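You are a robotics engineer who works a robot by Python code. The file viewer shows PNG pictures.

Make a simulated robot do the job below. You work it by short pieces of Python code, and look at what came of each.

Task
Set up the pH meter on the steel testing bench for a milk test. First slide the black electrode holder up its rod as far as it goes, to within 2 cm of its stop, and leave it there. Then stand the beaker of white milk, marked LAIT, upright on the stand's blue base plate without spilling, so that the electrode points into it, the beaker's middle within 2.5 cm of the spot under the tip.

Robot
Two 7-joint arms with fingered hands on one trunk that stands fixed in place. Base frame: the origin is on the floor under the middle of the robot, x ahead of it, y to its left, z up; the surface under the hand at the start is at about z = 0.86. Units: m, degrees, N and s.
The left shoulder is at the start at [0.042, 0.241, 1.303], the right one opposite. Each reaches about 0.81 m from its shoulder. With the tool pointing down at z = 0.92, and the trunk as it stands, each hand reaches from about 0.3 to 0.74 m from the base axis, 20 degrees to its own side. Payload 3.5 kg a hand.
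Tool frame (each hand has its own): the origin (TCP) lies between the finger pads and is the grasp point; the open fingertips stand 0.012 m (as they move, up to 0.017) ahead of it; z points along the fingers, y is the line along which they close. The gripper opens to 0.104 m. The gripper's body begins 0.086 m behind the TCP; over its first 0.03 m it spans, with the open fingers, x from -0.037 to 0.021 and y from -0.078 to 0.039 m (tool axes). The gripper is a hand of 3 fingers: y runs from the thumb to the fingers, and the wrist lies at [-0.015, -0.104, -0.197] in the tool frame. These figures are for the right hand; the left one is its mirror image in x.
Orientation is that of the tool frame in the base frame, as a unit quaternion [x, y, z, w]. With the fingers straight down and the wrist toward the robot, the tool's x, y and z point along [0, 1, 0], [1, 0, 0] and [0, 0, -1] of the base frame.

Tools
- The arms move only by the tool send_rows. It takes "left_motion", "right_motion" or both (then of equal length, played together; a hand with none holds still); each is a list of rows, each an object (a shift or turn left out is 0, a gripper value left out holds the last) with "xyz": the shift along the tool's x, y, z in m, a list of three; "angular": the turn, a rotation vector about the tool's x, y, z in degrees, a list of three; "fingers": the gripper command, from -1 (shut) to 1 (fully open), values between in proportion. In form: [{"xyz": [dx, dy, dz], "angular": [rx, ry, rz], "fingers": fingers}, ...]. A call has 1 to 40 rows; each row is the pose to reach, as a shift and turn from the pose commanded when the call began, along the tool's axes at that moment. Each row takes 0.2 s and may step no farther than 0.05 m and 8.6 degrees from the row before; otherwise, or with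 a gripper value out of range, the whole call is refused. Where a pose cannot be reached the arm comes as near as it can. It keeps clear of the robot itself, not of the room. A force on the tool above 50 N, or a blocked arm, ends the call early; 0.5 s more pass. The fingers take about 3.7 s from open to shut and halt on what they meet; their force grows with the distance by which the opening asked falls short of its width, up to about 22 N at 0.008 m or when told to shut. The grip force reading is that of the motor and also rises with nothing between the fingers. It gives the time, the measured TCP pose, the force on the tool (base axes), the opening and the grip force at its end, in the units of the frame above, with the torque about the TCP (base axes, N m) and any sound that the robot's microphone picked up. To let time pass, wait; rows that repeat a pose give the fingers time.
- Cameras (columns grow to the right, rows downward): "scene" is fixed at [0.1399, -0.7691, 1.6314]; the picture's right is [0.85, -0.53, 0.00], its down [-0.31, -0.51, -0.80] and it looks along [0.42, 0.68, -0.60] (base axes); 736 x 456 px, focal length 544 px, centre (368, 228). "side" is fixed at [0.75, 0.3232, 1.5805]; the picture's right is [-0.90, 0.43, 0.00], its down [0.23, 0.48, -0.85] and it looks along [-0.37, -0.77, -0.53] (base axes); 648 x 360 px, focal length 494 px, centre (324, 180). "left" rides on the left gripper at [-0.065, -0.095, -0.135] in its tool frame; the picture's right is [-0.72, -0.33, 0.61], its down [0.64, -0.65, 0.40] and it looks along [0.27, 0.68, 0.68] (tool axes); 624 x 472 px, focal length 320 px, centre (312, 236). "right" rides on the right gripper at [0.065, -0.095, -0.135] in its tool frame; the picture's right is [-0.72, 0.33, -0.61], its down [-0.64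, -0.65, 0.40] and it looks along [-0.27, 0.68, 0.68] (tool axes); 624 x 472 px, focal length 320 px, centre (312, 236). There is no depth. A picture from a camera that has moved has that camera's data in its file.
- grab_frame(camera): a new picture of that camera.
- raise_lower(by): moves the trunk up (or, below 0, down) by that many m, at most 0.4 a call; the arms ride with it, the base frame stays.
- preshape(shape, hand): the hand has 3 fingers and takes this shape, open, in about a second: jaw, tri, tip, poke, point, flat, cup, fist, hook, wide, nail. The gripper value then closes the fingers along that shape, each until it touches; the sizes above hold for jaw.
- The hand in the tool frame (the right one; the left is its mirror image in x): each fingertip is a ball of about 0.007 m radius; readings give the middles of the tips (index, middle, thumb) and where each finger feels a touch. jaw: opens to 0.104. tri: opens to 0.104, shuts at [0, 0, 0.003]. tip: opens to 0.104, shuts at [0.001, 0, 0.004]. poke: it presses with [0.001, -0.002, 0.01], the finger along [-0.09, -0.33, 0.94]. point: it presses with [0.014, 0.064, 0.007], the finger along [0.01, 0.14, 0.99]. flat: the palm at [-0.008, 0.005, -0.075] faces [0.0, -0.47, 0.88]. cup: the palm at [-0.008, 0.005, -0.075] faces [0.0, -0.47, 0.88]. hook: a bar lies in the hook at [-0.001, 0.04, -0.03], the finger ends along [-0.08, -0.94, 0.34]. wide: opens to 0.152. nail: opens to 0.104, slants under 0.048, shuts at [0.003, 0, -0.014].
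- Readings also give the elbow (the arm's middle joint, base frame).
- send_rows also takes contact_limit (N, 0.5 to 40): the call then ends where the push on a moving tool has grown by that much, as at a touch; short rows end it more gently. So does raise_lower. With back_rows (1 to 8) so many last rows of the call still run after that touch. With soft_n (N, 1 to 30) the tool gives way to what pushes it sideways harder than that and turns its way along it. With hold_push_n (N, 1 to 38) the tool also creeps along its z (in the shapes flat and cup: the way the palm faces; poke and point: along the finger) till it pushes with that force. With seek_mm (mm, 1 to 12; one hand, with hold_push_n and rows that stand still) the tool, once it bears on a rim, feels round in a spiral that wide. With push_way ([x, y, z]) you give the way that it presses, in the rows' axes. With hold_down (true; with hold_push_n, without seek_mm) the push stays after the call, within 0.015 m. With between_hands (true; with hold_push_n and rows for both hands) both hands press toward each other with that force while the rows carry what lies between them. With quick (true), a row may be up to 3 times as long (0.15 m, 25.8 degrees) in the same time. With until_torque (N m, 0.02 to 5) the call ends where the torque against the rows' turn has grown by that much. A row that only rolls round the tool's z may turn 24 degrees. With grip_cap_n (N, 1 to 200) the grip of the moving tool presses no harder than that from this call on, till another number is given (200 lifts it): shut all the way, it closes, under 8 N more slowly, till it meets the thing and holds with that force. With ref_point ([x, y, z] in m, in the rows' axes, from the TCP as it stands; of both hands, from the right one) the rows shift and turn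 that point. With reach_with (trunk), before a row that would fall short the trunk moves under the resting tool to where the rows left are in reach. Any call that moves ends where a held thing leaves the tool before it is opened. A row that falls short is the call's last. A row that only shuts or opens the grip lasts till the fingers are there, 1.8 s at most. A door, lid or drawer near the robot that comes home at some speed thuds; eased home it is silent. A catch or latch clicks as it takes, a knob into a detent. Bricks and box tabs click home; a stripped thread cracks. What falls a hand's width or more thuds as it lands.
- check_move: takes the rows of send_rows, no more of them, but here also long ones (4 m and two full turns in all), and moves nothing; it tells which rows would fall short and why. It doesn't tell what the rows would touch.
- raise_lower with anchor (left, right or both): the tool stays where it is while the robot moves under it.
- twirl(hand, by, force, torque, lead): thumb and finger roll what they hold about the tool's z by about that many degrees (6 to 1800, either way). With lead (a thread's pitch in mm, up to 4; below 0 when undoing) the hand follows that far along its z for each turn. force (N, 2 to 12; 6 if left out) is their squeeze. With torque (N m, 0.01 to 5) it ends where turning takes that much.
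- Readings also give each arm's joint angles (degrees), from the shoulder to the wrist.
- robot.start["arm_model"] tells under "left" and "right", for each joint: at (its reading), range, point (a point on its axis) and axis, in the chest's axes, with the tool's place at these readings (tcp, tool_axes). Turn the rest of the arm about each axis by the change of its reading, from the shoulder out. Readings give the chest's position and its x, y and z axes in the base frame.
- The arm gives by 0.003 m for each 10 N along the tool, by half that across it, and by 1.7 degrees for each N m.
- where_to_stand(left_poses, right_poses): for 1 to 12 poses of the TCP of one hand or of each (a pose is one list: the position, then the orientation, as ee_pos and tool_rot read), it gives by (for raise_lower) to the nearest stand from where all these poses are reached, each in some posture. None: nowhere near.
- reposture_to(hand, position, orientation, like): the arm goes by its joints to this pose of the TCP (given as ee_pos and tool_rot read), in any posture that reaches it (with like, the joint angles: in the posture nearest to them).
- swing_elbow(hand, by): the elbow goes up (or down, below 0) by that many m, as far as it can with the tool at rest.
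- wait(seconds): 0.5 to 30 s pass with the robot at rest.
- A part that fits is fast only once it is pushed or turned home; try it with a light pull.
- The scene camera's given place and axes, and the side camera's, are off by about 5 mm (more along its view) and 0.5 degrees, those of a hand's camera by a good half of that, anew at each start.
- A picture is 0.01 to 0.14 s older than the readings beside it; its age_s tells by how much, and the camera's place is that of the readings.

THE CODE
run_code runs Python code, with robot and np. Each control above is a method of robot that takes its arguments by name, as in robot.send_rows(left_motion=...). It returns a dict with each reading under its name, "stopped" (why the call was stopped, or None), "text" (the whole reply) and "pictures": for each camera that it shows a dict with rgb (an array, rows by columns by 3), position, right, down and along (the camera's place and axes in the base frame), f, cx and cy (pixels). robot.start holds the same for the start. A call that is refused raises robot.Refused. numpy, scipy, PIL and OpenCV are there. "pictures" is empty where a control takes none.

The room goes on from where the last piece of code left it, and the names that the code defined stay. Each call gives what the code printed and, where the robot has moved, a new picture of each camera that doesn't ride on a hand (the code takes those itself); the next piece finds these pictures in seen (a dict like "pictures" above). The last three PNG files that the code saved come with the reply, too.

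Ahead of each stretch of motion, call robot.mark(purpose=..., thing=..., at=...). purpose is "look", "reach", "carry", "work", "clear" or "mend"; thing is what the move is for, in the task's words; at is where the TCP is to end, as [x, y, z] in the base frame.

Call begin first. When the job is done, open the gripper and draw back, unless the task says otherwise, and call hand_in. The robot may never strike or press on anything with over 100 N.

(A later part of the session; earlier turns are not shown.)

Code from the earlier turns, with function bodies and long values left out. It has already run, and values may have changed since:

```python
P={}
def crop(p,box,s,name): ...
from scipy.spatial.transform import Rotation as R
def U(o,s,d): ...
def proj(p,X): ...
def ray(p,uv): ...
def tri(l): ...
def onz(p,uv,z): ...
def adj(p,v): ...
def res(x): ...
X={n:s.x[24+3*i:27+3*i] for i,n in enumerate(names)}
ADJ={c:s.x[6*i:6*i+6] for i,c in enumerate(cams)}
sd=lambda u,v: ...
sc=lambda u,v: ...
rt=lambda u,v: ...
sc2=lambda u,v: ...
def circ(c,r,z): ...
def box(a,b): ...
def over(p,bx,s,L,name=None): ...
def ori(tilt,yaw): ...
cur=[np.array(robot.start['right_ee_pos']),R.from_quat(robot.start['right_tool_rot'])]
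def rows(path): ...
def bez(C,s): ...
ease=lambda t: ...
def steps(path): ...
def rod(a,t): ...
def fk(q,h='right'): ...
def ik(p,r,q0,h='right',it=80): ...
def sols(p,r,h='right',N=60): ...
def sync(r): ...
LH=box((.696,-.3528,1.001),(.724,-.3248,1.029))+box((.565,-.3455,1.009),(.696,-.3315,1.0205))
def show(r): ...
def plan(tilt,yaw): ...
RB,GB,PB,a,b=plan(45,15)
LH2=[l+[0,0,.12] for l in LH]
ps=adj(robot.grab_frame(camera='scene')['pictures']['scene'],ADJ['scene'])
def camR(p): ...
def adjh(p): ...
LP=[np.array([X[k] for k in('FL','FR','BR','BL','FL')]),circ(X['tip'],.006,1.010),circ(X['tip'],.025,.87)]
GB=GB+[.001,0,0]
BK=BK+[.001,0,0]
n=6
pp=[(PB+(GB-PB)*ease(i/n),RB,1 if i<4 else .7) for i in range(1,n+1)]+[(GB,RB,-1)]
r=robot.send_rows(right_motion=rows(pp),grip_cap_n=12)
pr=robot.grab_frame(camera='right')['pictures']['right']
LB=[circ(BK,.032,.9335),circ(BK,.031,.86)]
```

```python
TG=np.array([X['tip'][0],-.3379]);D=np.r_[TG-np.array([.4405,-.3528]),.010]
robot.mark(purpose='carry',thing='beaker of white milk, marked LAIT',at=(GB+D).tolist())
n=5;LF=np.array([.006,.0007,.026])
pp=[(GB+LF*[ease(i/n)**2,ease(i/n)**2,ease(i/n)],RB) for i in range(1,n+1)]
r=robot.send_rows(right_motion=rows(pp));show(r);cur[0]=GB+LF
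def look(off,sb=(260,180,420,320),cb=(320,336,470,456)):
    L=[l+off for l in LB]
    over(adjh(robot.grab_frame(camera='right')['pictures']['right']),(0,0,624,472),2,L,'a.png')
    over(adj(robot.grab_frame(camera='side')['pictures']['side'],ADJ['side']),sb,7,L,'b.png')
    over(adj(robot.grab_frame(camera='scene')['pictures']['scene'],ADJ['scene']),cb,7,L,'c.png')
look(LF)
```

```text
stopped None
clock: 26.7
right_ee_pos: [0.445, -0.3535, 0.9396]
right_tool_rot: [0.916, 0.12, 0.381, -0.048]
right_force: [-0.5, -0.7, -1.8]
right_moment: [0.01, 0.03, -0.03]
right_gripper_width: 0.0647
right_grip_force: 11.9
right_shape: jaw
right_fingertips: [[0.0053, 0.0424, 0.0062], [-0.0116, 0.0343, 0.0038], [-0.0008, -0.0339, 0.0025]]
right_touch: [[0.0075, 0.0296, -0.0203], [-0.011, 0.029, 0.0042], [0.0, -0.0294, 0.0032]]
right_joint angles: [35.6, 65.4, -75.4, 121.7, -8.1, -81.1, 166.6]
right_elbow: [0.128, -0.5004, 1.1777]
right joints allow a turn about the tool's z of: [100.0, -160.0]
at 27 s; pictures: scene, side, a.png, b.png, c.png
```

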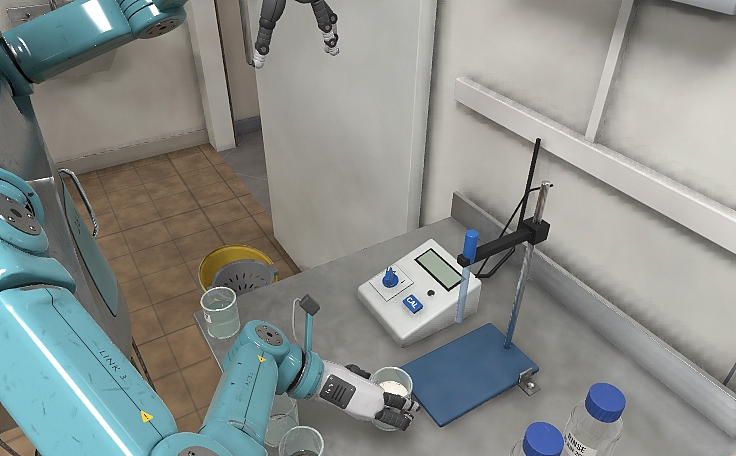

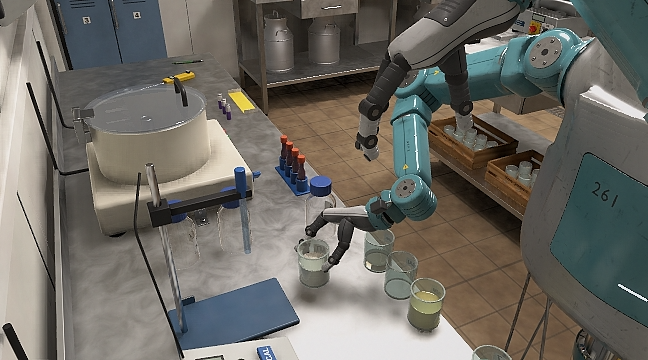

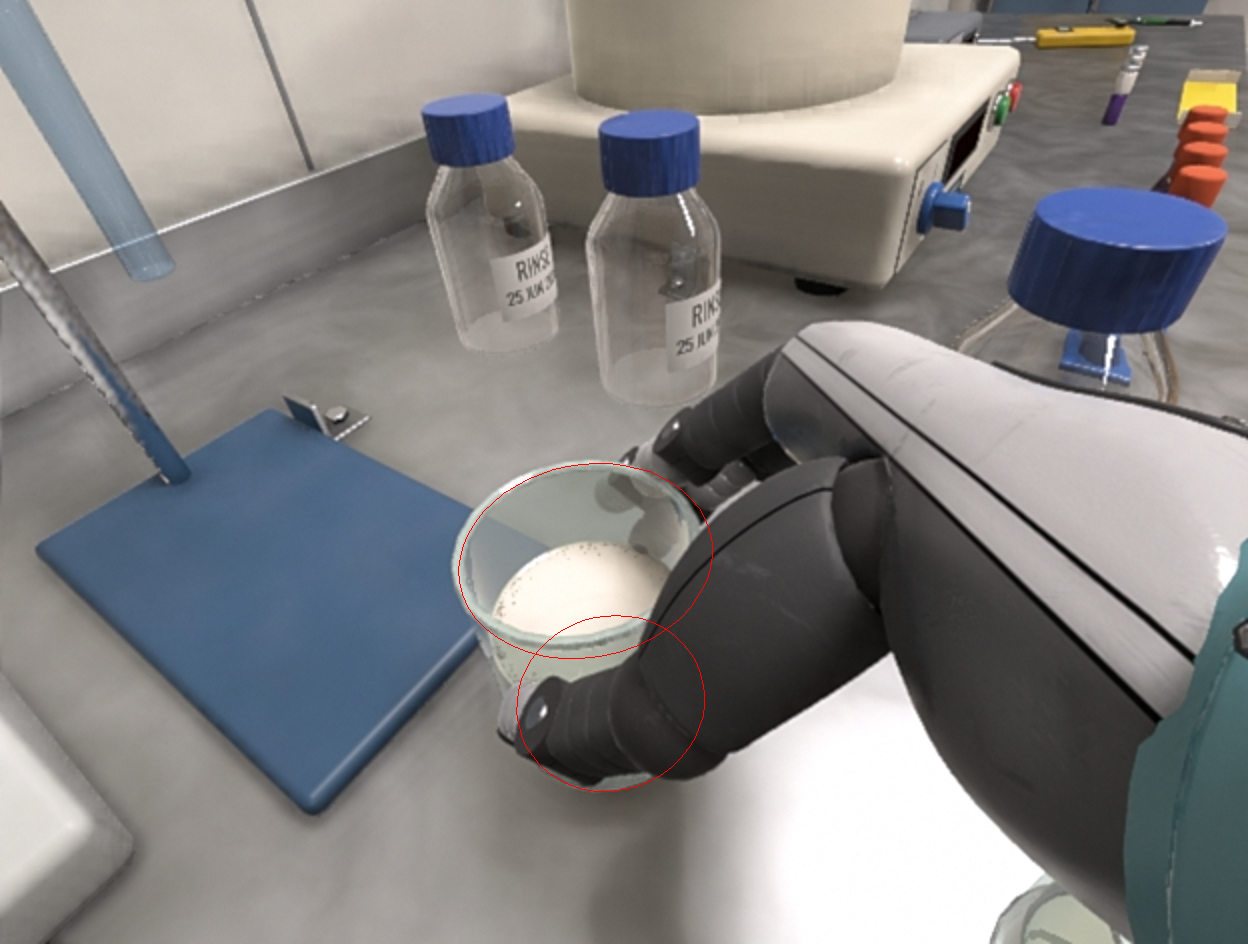

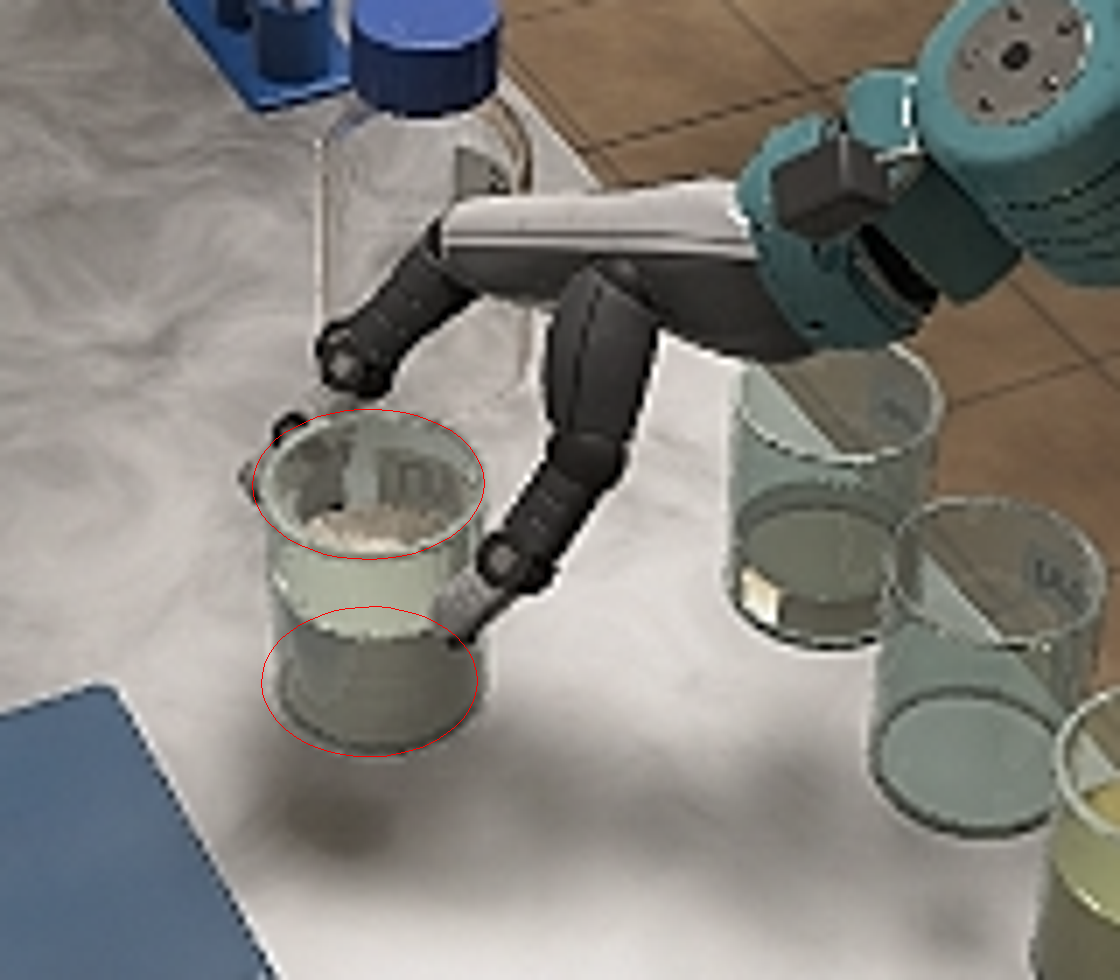

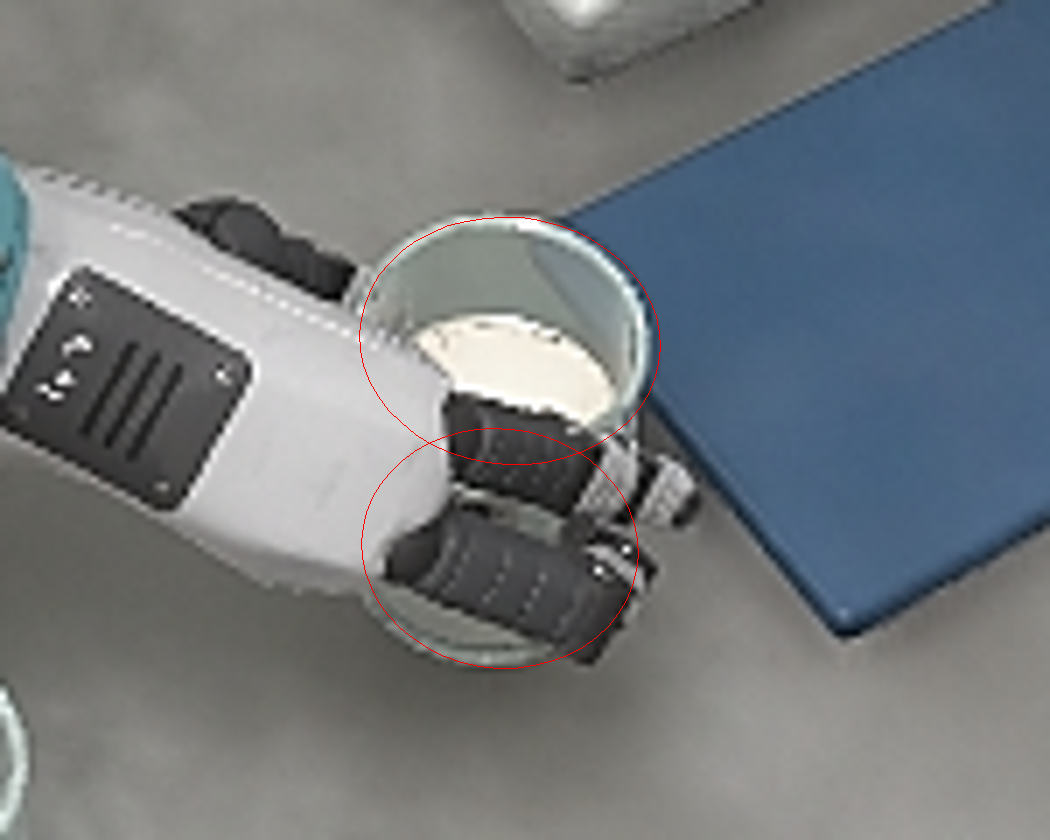

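```python
D[0]+=.001
E=GB+[D[0],D[1],.019];S=cur[0].copy();n=12
pp=[(bez([S,S+[.05,.005,.004],E+[-.015,-.002,.010],E],ease(i/n)),RB) for i in range(1,n+1)]
r=robot.send_rows(right_motion=rows(pp));show(r);cur[0]=E.copy()
assert r['stopped'] is None and r['right_force'][2]<0 and r['right_gripper_width']>.06
pp=[(E-[0,0,.0015*i],RB) for i in range(1,11)]
r=robot.send_rows(right_motion=rows(pp),contact_limit=3);show(r)
look(np.r_[TG-BK[:2],.01],(170,190,350,340),(380,290,530,420))
```

```text
stopped None
clock: 29.3
right_ee_pos: [0.5783, -0.3399, 0.9341]
right_tool_rot: [0.915, 0.12, 0.381, -0.047]
right_force: [0.6, -0.5, -2.3]
right_moment: [0.0, -0.03, -0.02]
right_gripper_width: 0.0641
right_grip_force: 12.0
right_shape: jaw
right_fingertips: [[0.0053, 0.0424, 0.0062], [-0.0116, 0.0343, 0.0038], [-0.0006, -0.0344, 0.0035]]
right_touch: [[0.0079, 0.0301, -0.0203], [-0.0113, 0.029, 0.0047], [-0.0012, -0.0291, 0.0017]]
right_joint angles: [47.0, 48.1, -71.3, 94.0, 0.1, -70.9, 154.4]
right_elbow: [0.1988, -0.4462, 1.1489]
right joints allow a turn about the tool's z of: [200.0, -100.0]
stopped stopped in row 7 (right hand): the force on the tool changed by as much as was asked; the commanded pose now lies on the row's line, as far along as the tool got
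clock: 31.3
right_ee_pos: [0.5793, -0.3384, 0.9261]
right_tool_rot: [0.915, 0.121, 0.381, -0.047]
right_force: [-0.1, 1.3, 1.3]
right_moment: [-0.06, -0.04, 0.02]
right_gripper_width: 0.0641
right_grip_force: 11.8
right_shape: jaw
right_fingertips: [[0.0053, 0.0424, 0.0062], [-0.0116, 0.0343, 0.0038], [0.0006, -0.0342, 0.0031]]
right_touch: [[0.0081, 0.0295, -0.022], [-0.0113, 0.0293, 0.0044], [0.0001, -0.0284, 0.0023]]
right_joint angles: [46.3, 47.3, -71.3, 92.6, -0.9, -70.2, 154.9]
right_elbow: [0.2003, -0.4429, 1.1427]
right joints allow a turn about the tool's z of: [200.0, -100.0]
stopped in row 7 (right hand): the force on the tool changed by as much as was asked; the commanded pose now lies on the row's line, as far along as the tool got
at 31 s; pictures: scene, side, a.png, b.png, c.png
```

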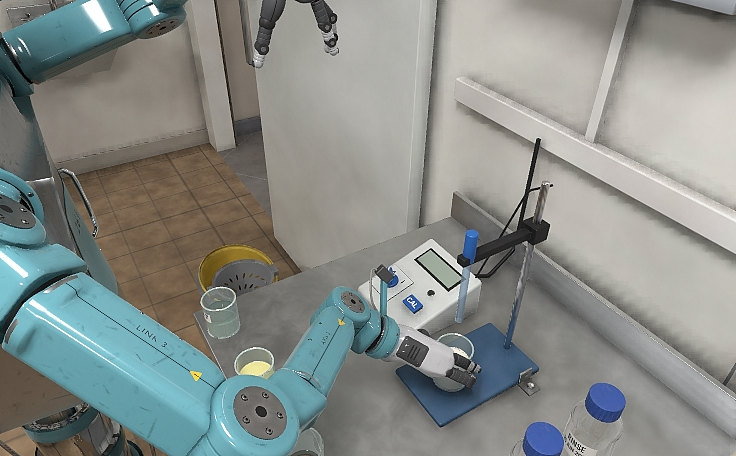

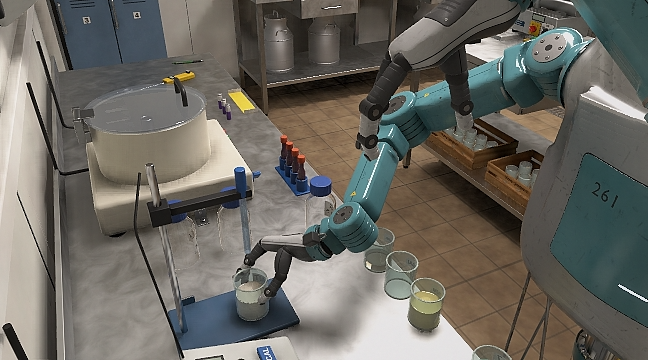

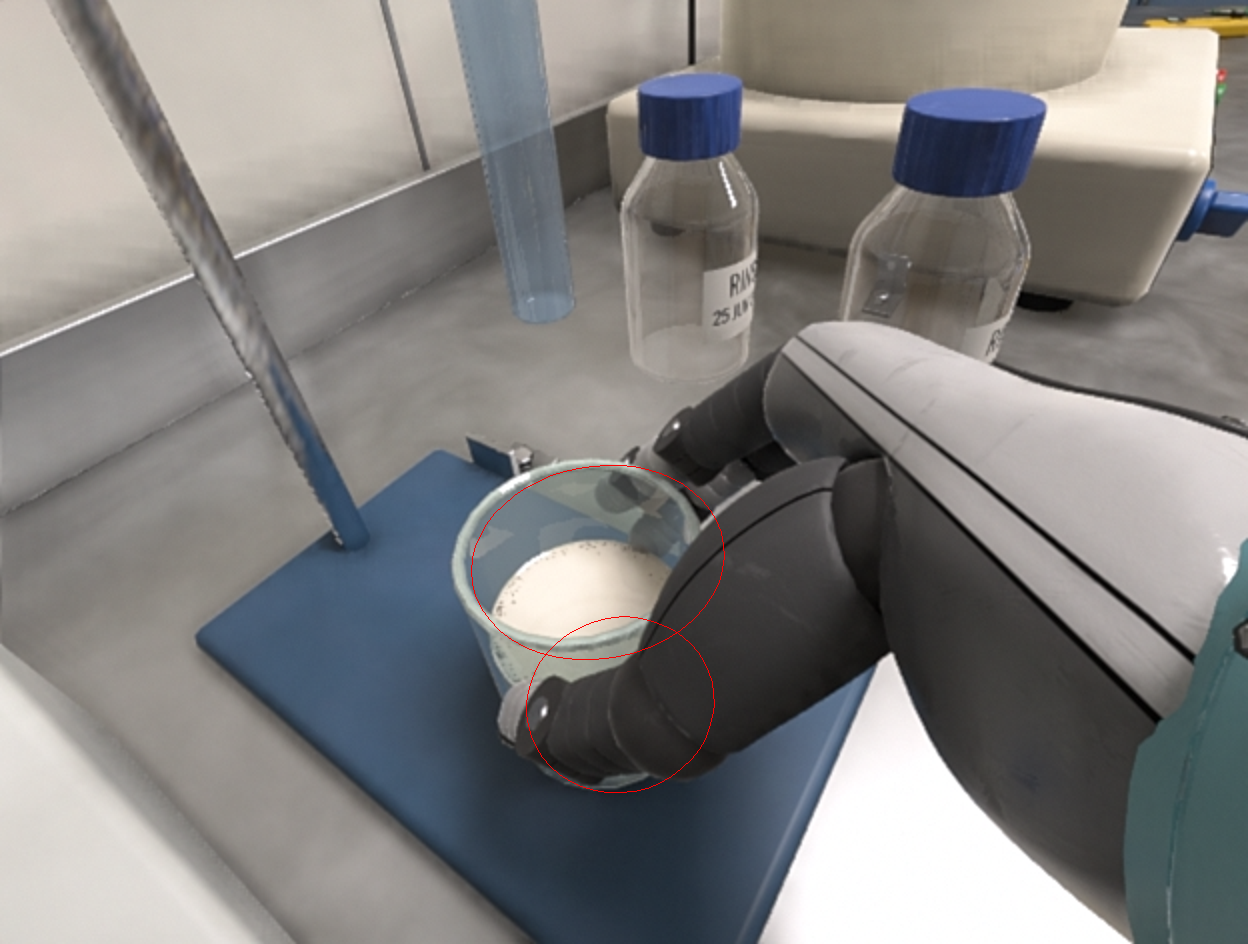

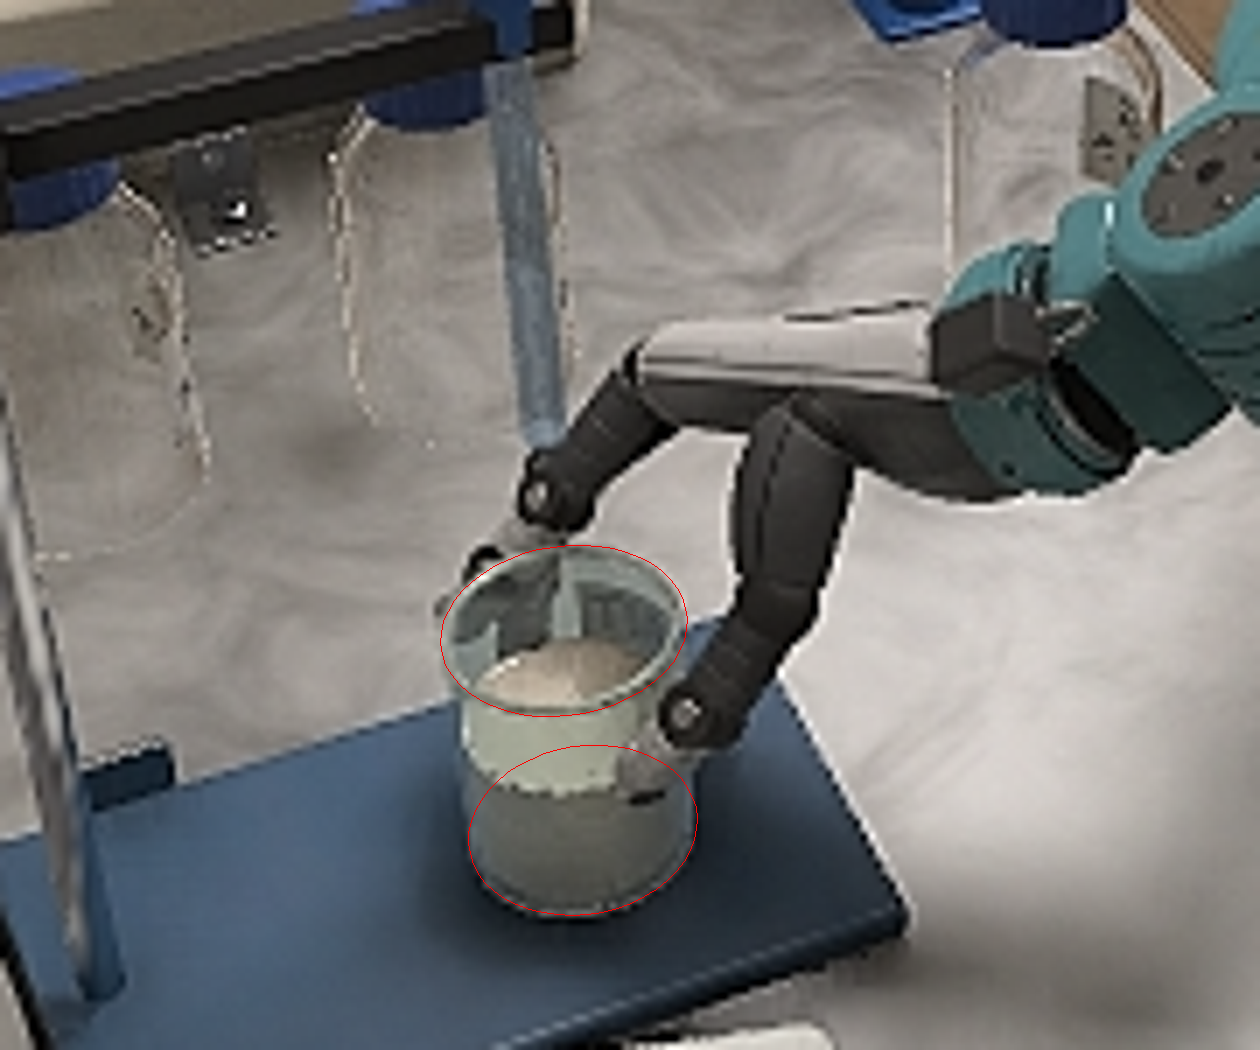

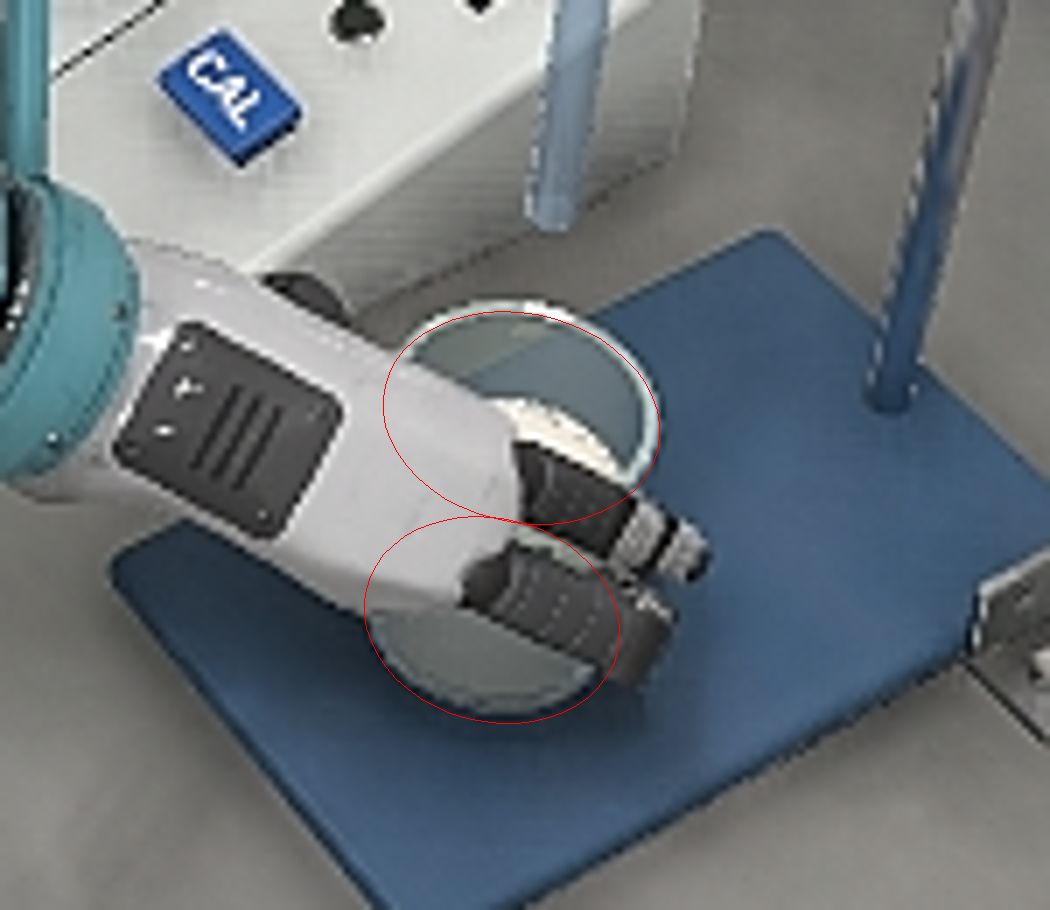

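```python
cur[0]=np.array([E[0],E[1],r['right_ee_pos'][2]-.001]);S=cur[0].copy()
Y=R.from_euler('z',15,degrees=True);F=S+Y.apply([-.135,0,.10]);n=9
pp=[(bez([S,S+Y.apply([-.07,0,.03]),F],ease(i/n)),RB) for i in range(1,n+1)]
chk=robot.check_move(right_motion=rows(pp))['text'];print(chk);assert 'every row' in chk
robot.mark(purpose='clear',thing='beaker of white milk, marked LAIT',at=F.tolist())
r=robot.send_rows(right_motion=[{'fingers':1.0}]);show(r)
assert r['right_gripper_width']>.09
r=robot.send_rows(right_motion=rows(pp));show(r);cur[0]=F
L=[l+np.r_[TG-BK[:2],.011] for l in LB]+LH2
over(adjh(robot.grab_frame(camera='right')['pictures']['right']),(0,0,624,472),2,[],'a.png')
over(adj(robot.grab_frame(camera='side')['pictures']['side'],ADJ['side']),(130,150,340,350),5,L,'b.png')
over(adj(robot.grab_frame(camera='scene')['pictures']['scene'],ADJ['scene']),(350,170,580,435),4.5,L,'c.png');
```

```text
every row is in reach
right fingertips at the last pose, as now bent (base frame): [[0.467, -0.412, 1.023], [0.452, -0.408, 1.014], [0.441, -0.34, 1.023]]
stopped None
clock: 33.2
right_ee_pos: [0.5794, -0.3384, 0.9259]
right_tool_rot: [0.915, 0.12, 0.381, -0.047]
right_force: [-0.8, 0.2, -0.1]
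right_mean force: [-0.24, 0.15, 0.44]
right_moment: [0.0, -0.03, 0.02]
right_gripper_width: 0.0955
right_grip_force: 0.0
right_shape: jaw
right_fingertips: [[0.0063, 0.0582, 0.0026], [-0.0112, 0.0586, 0.0033], [0.0003, -0.0594, 0.0016]]
right_joint angles: [46.2, 47.4, -71.3, 92.6, -0.9, -70.1, 154.9]
right_elbow: [0.2003, -0.4429, 1.1427]
right joints allow a turn about the tool's z of: [200.0, -100.0]
stopped None
clock: 35.3
right_ee_pos: [0.4486, -0.3742, 1.0251]
right_tool_rot: [0.915, 0.12, 0.381, -0.047]
right_force: [0.3, -0.7, -0.6]
right_moment: [0.02, 0.02, 0.01]
right_gripper_width: 0.0955
right_grip_force: 0.1
right_shape: jaw
right_fingertips: [[0.0063, 0.058, 0.0027], [-0.0112, 0.0586, 0.0033], [0.0003, -0.0594, 0.0016]]
right_joint angles: [40.7, 75.6, -67.7, 132.9, 4.3, -82.9, 159.5]
right_elbow: [0.1123, -0.5237, 1.227]
right joints allow a turn about the tool's z of: [70.0, -110.0]
at 36 s; pictures: scene, side, a.png, b.png, c.png
```

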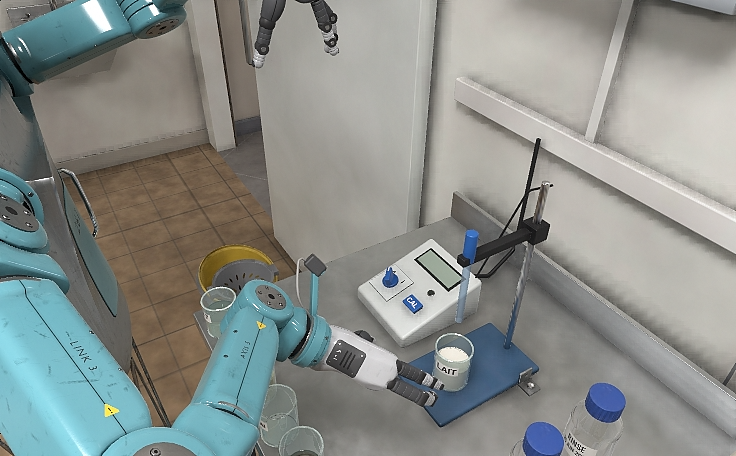

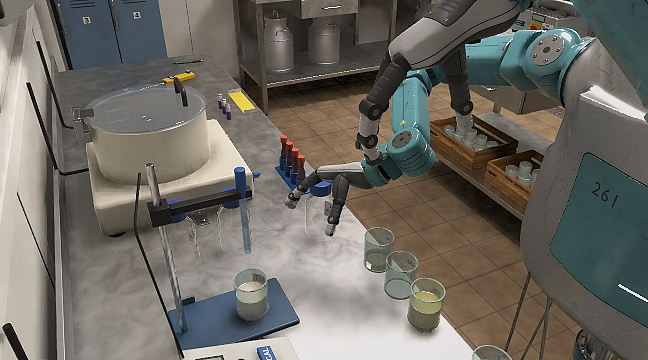

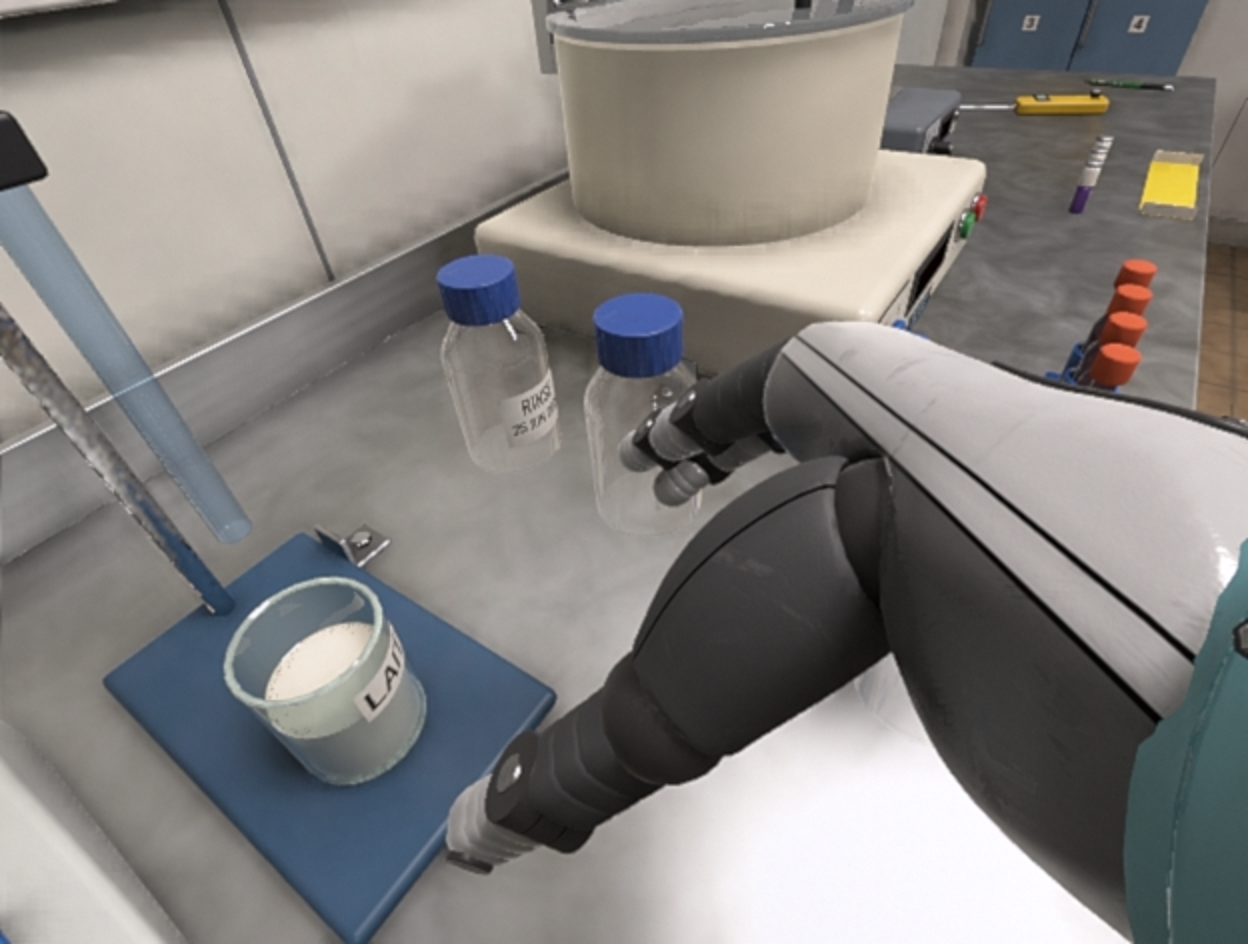

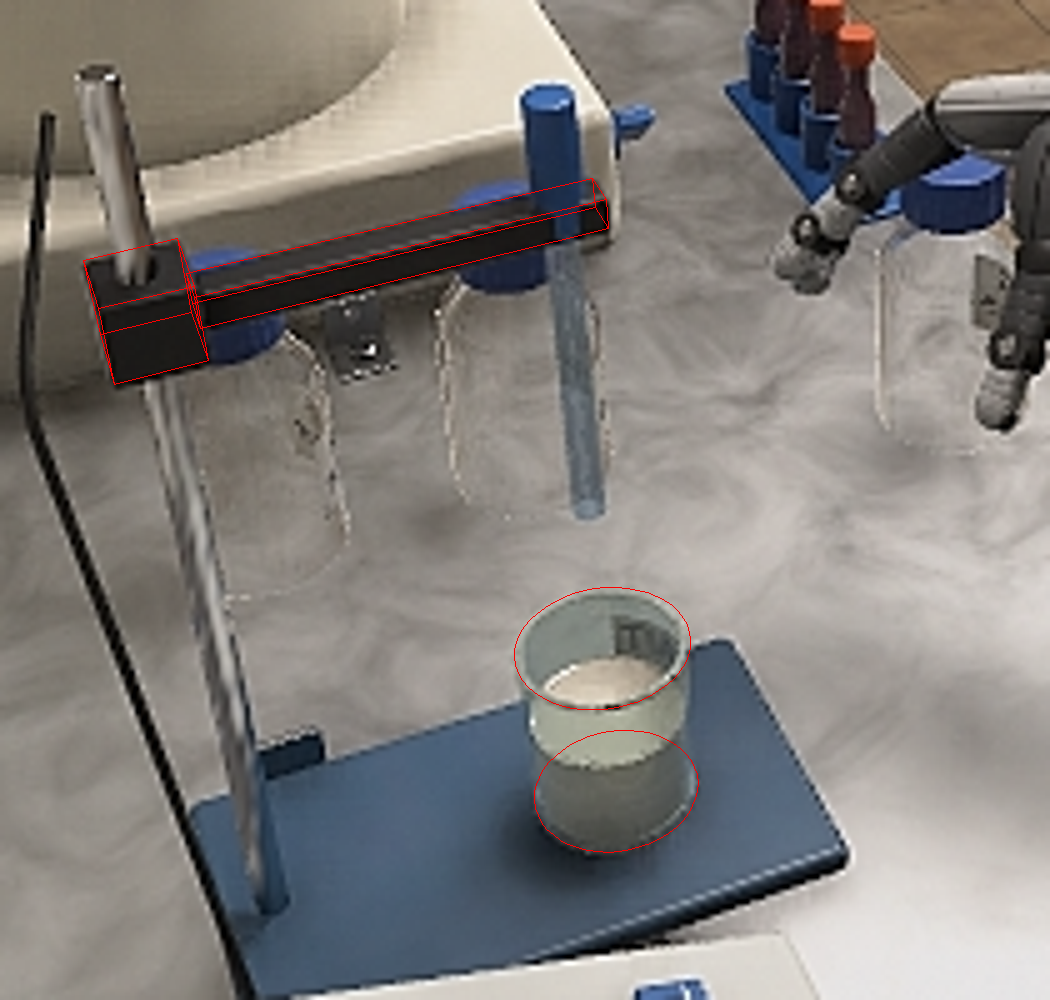

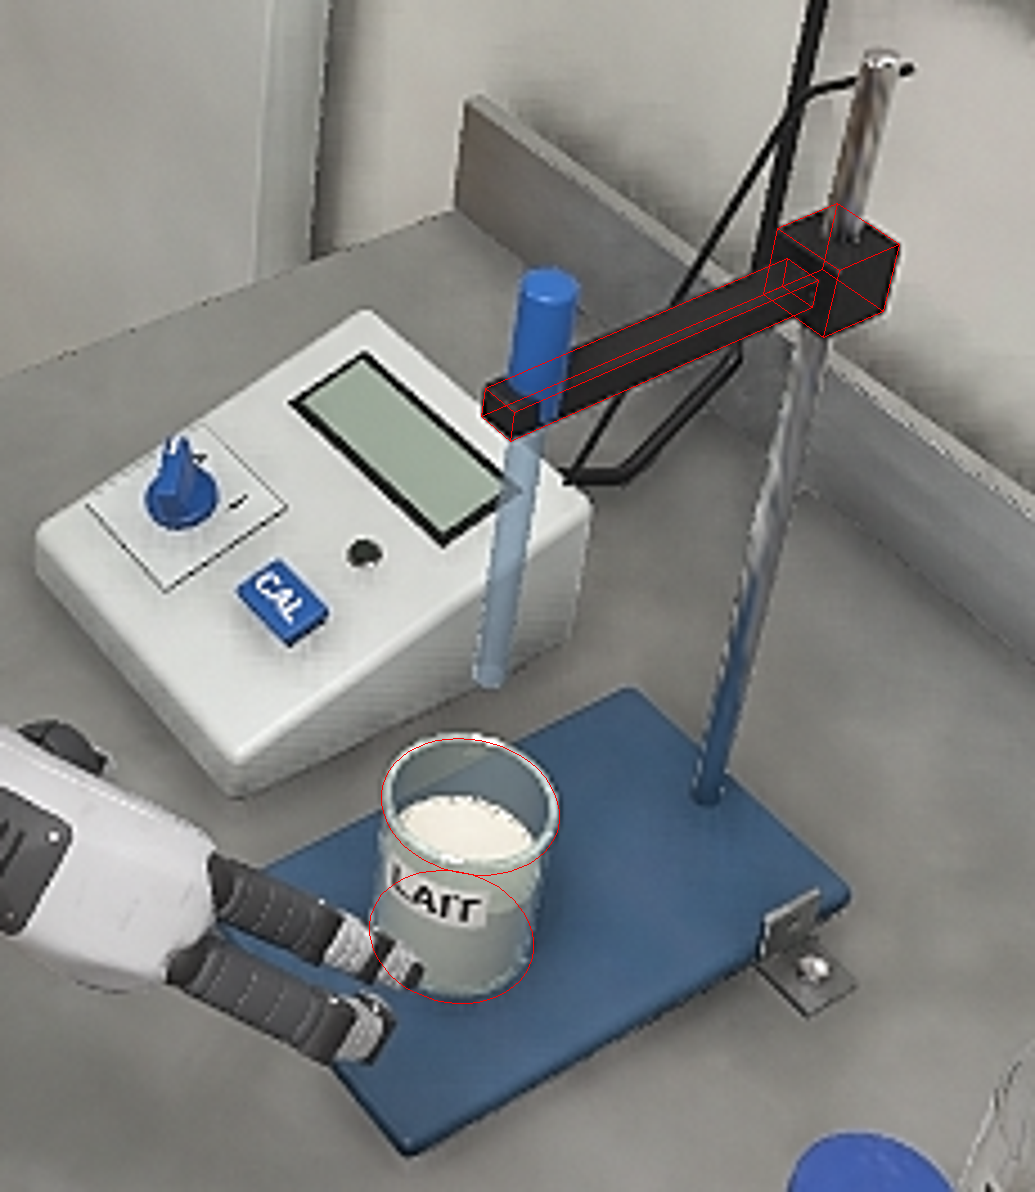

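Request:
hand_in()

```text
Handed in.
```

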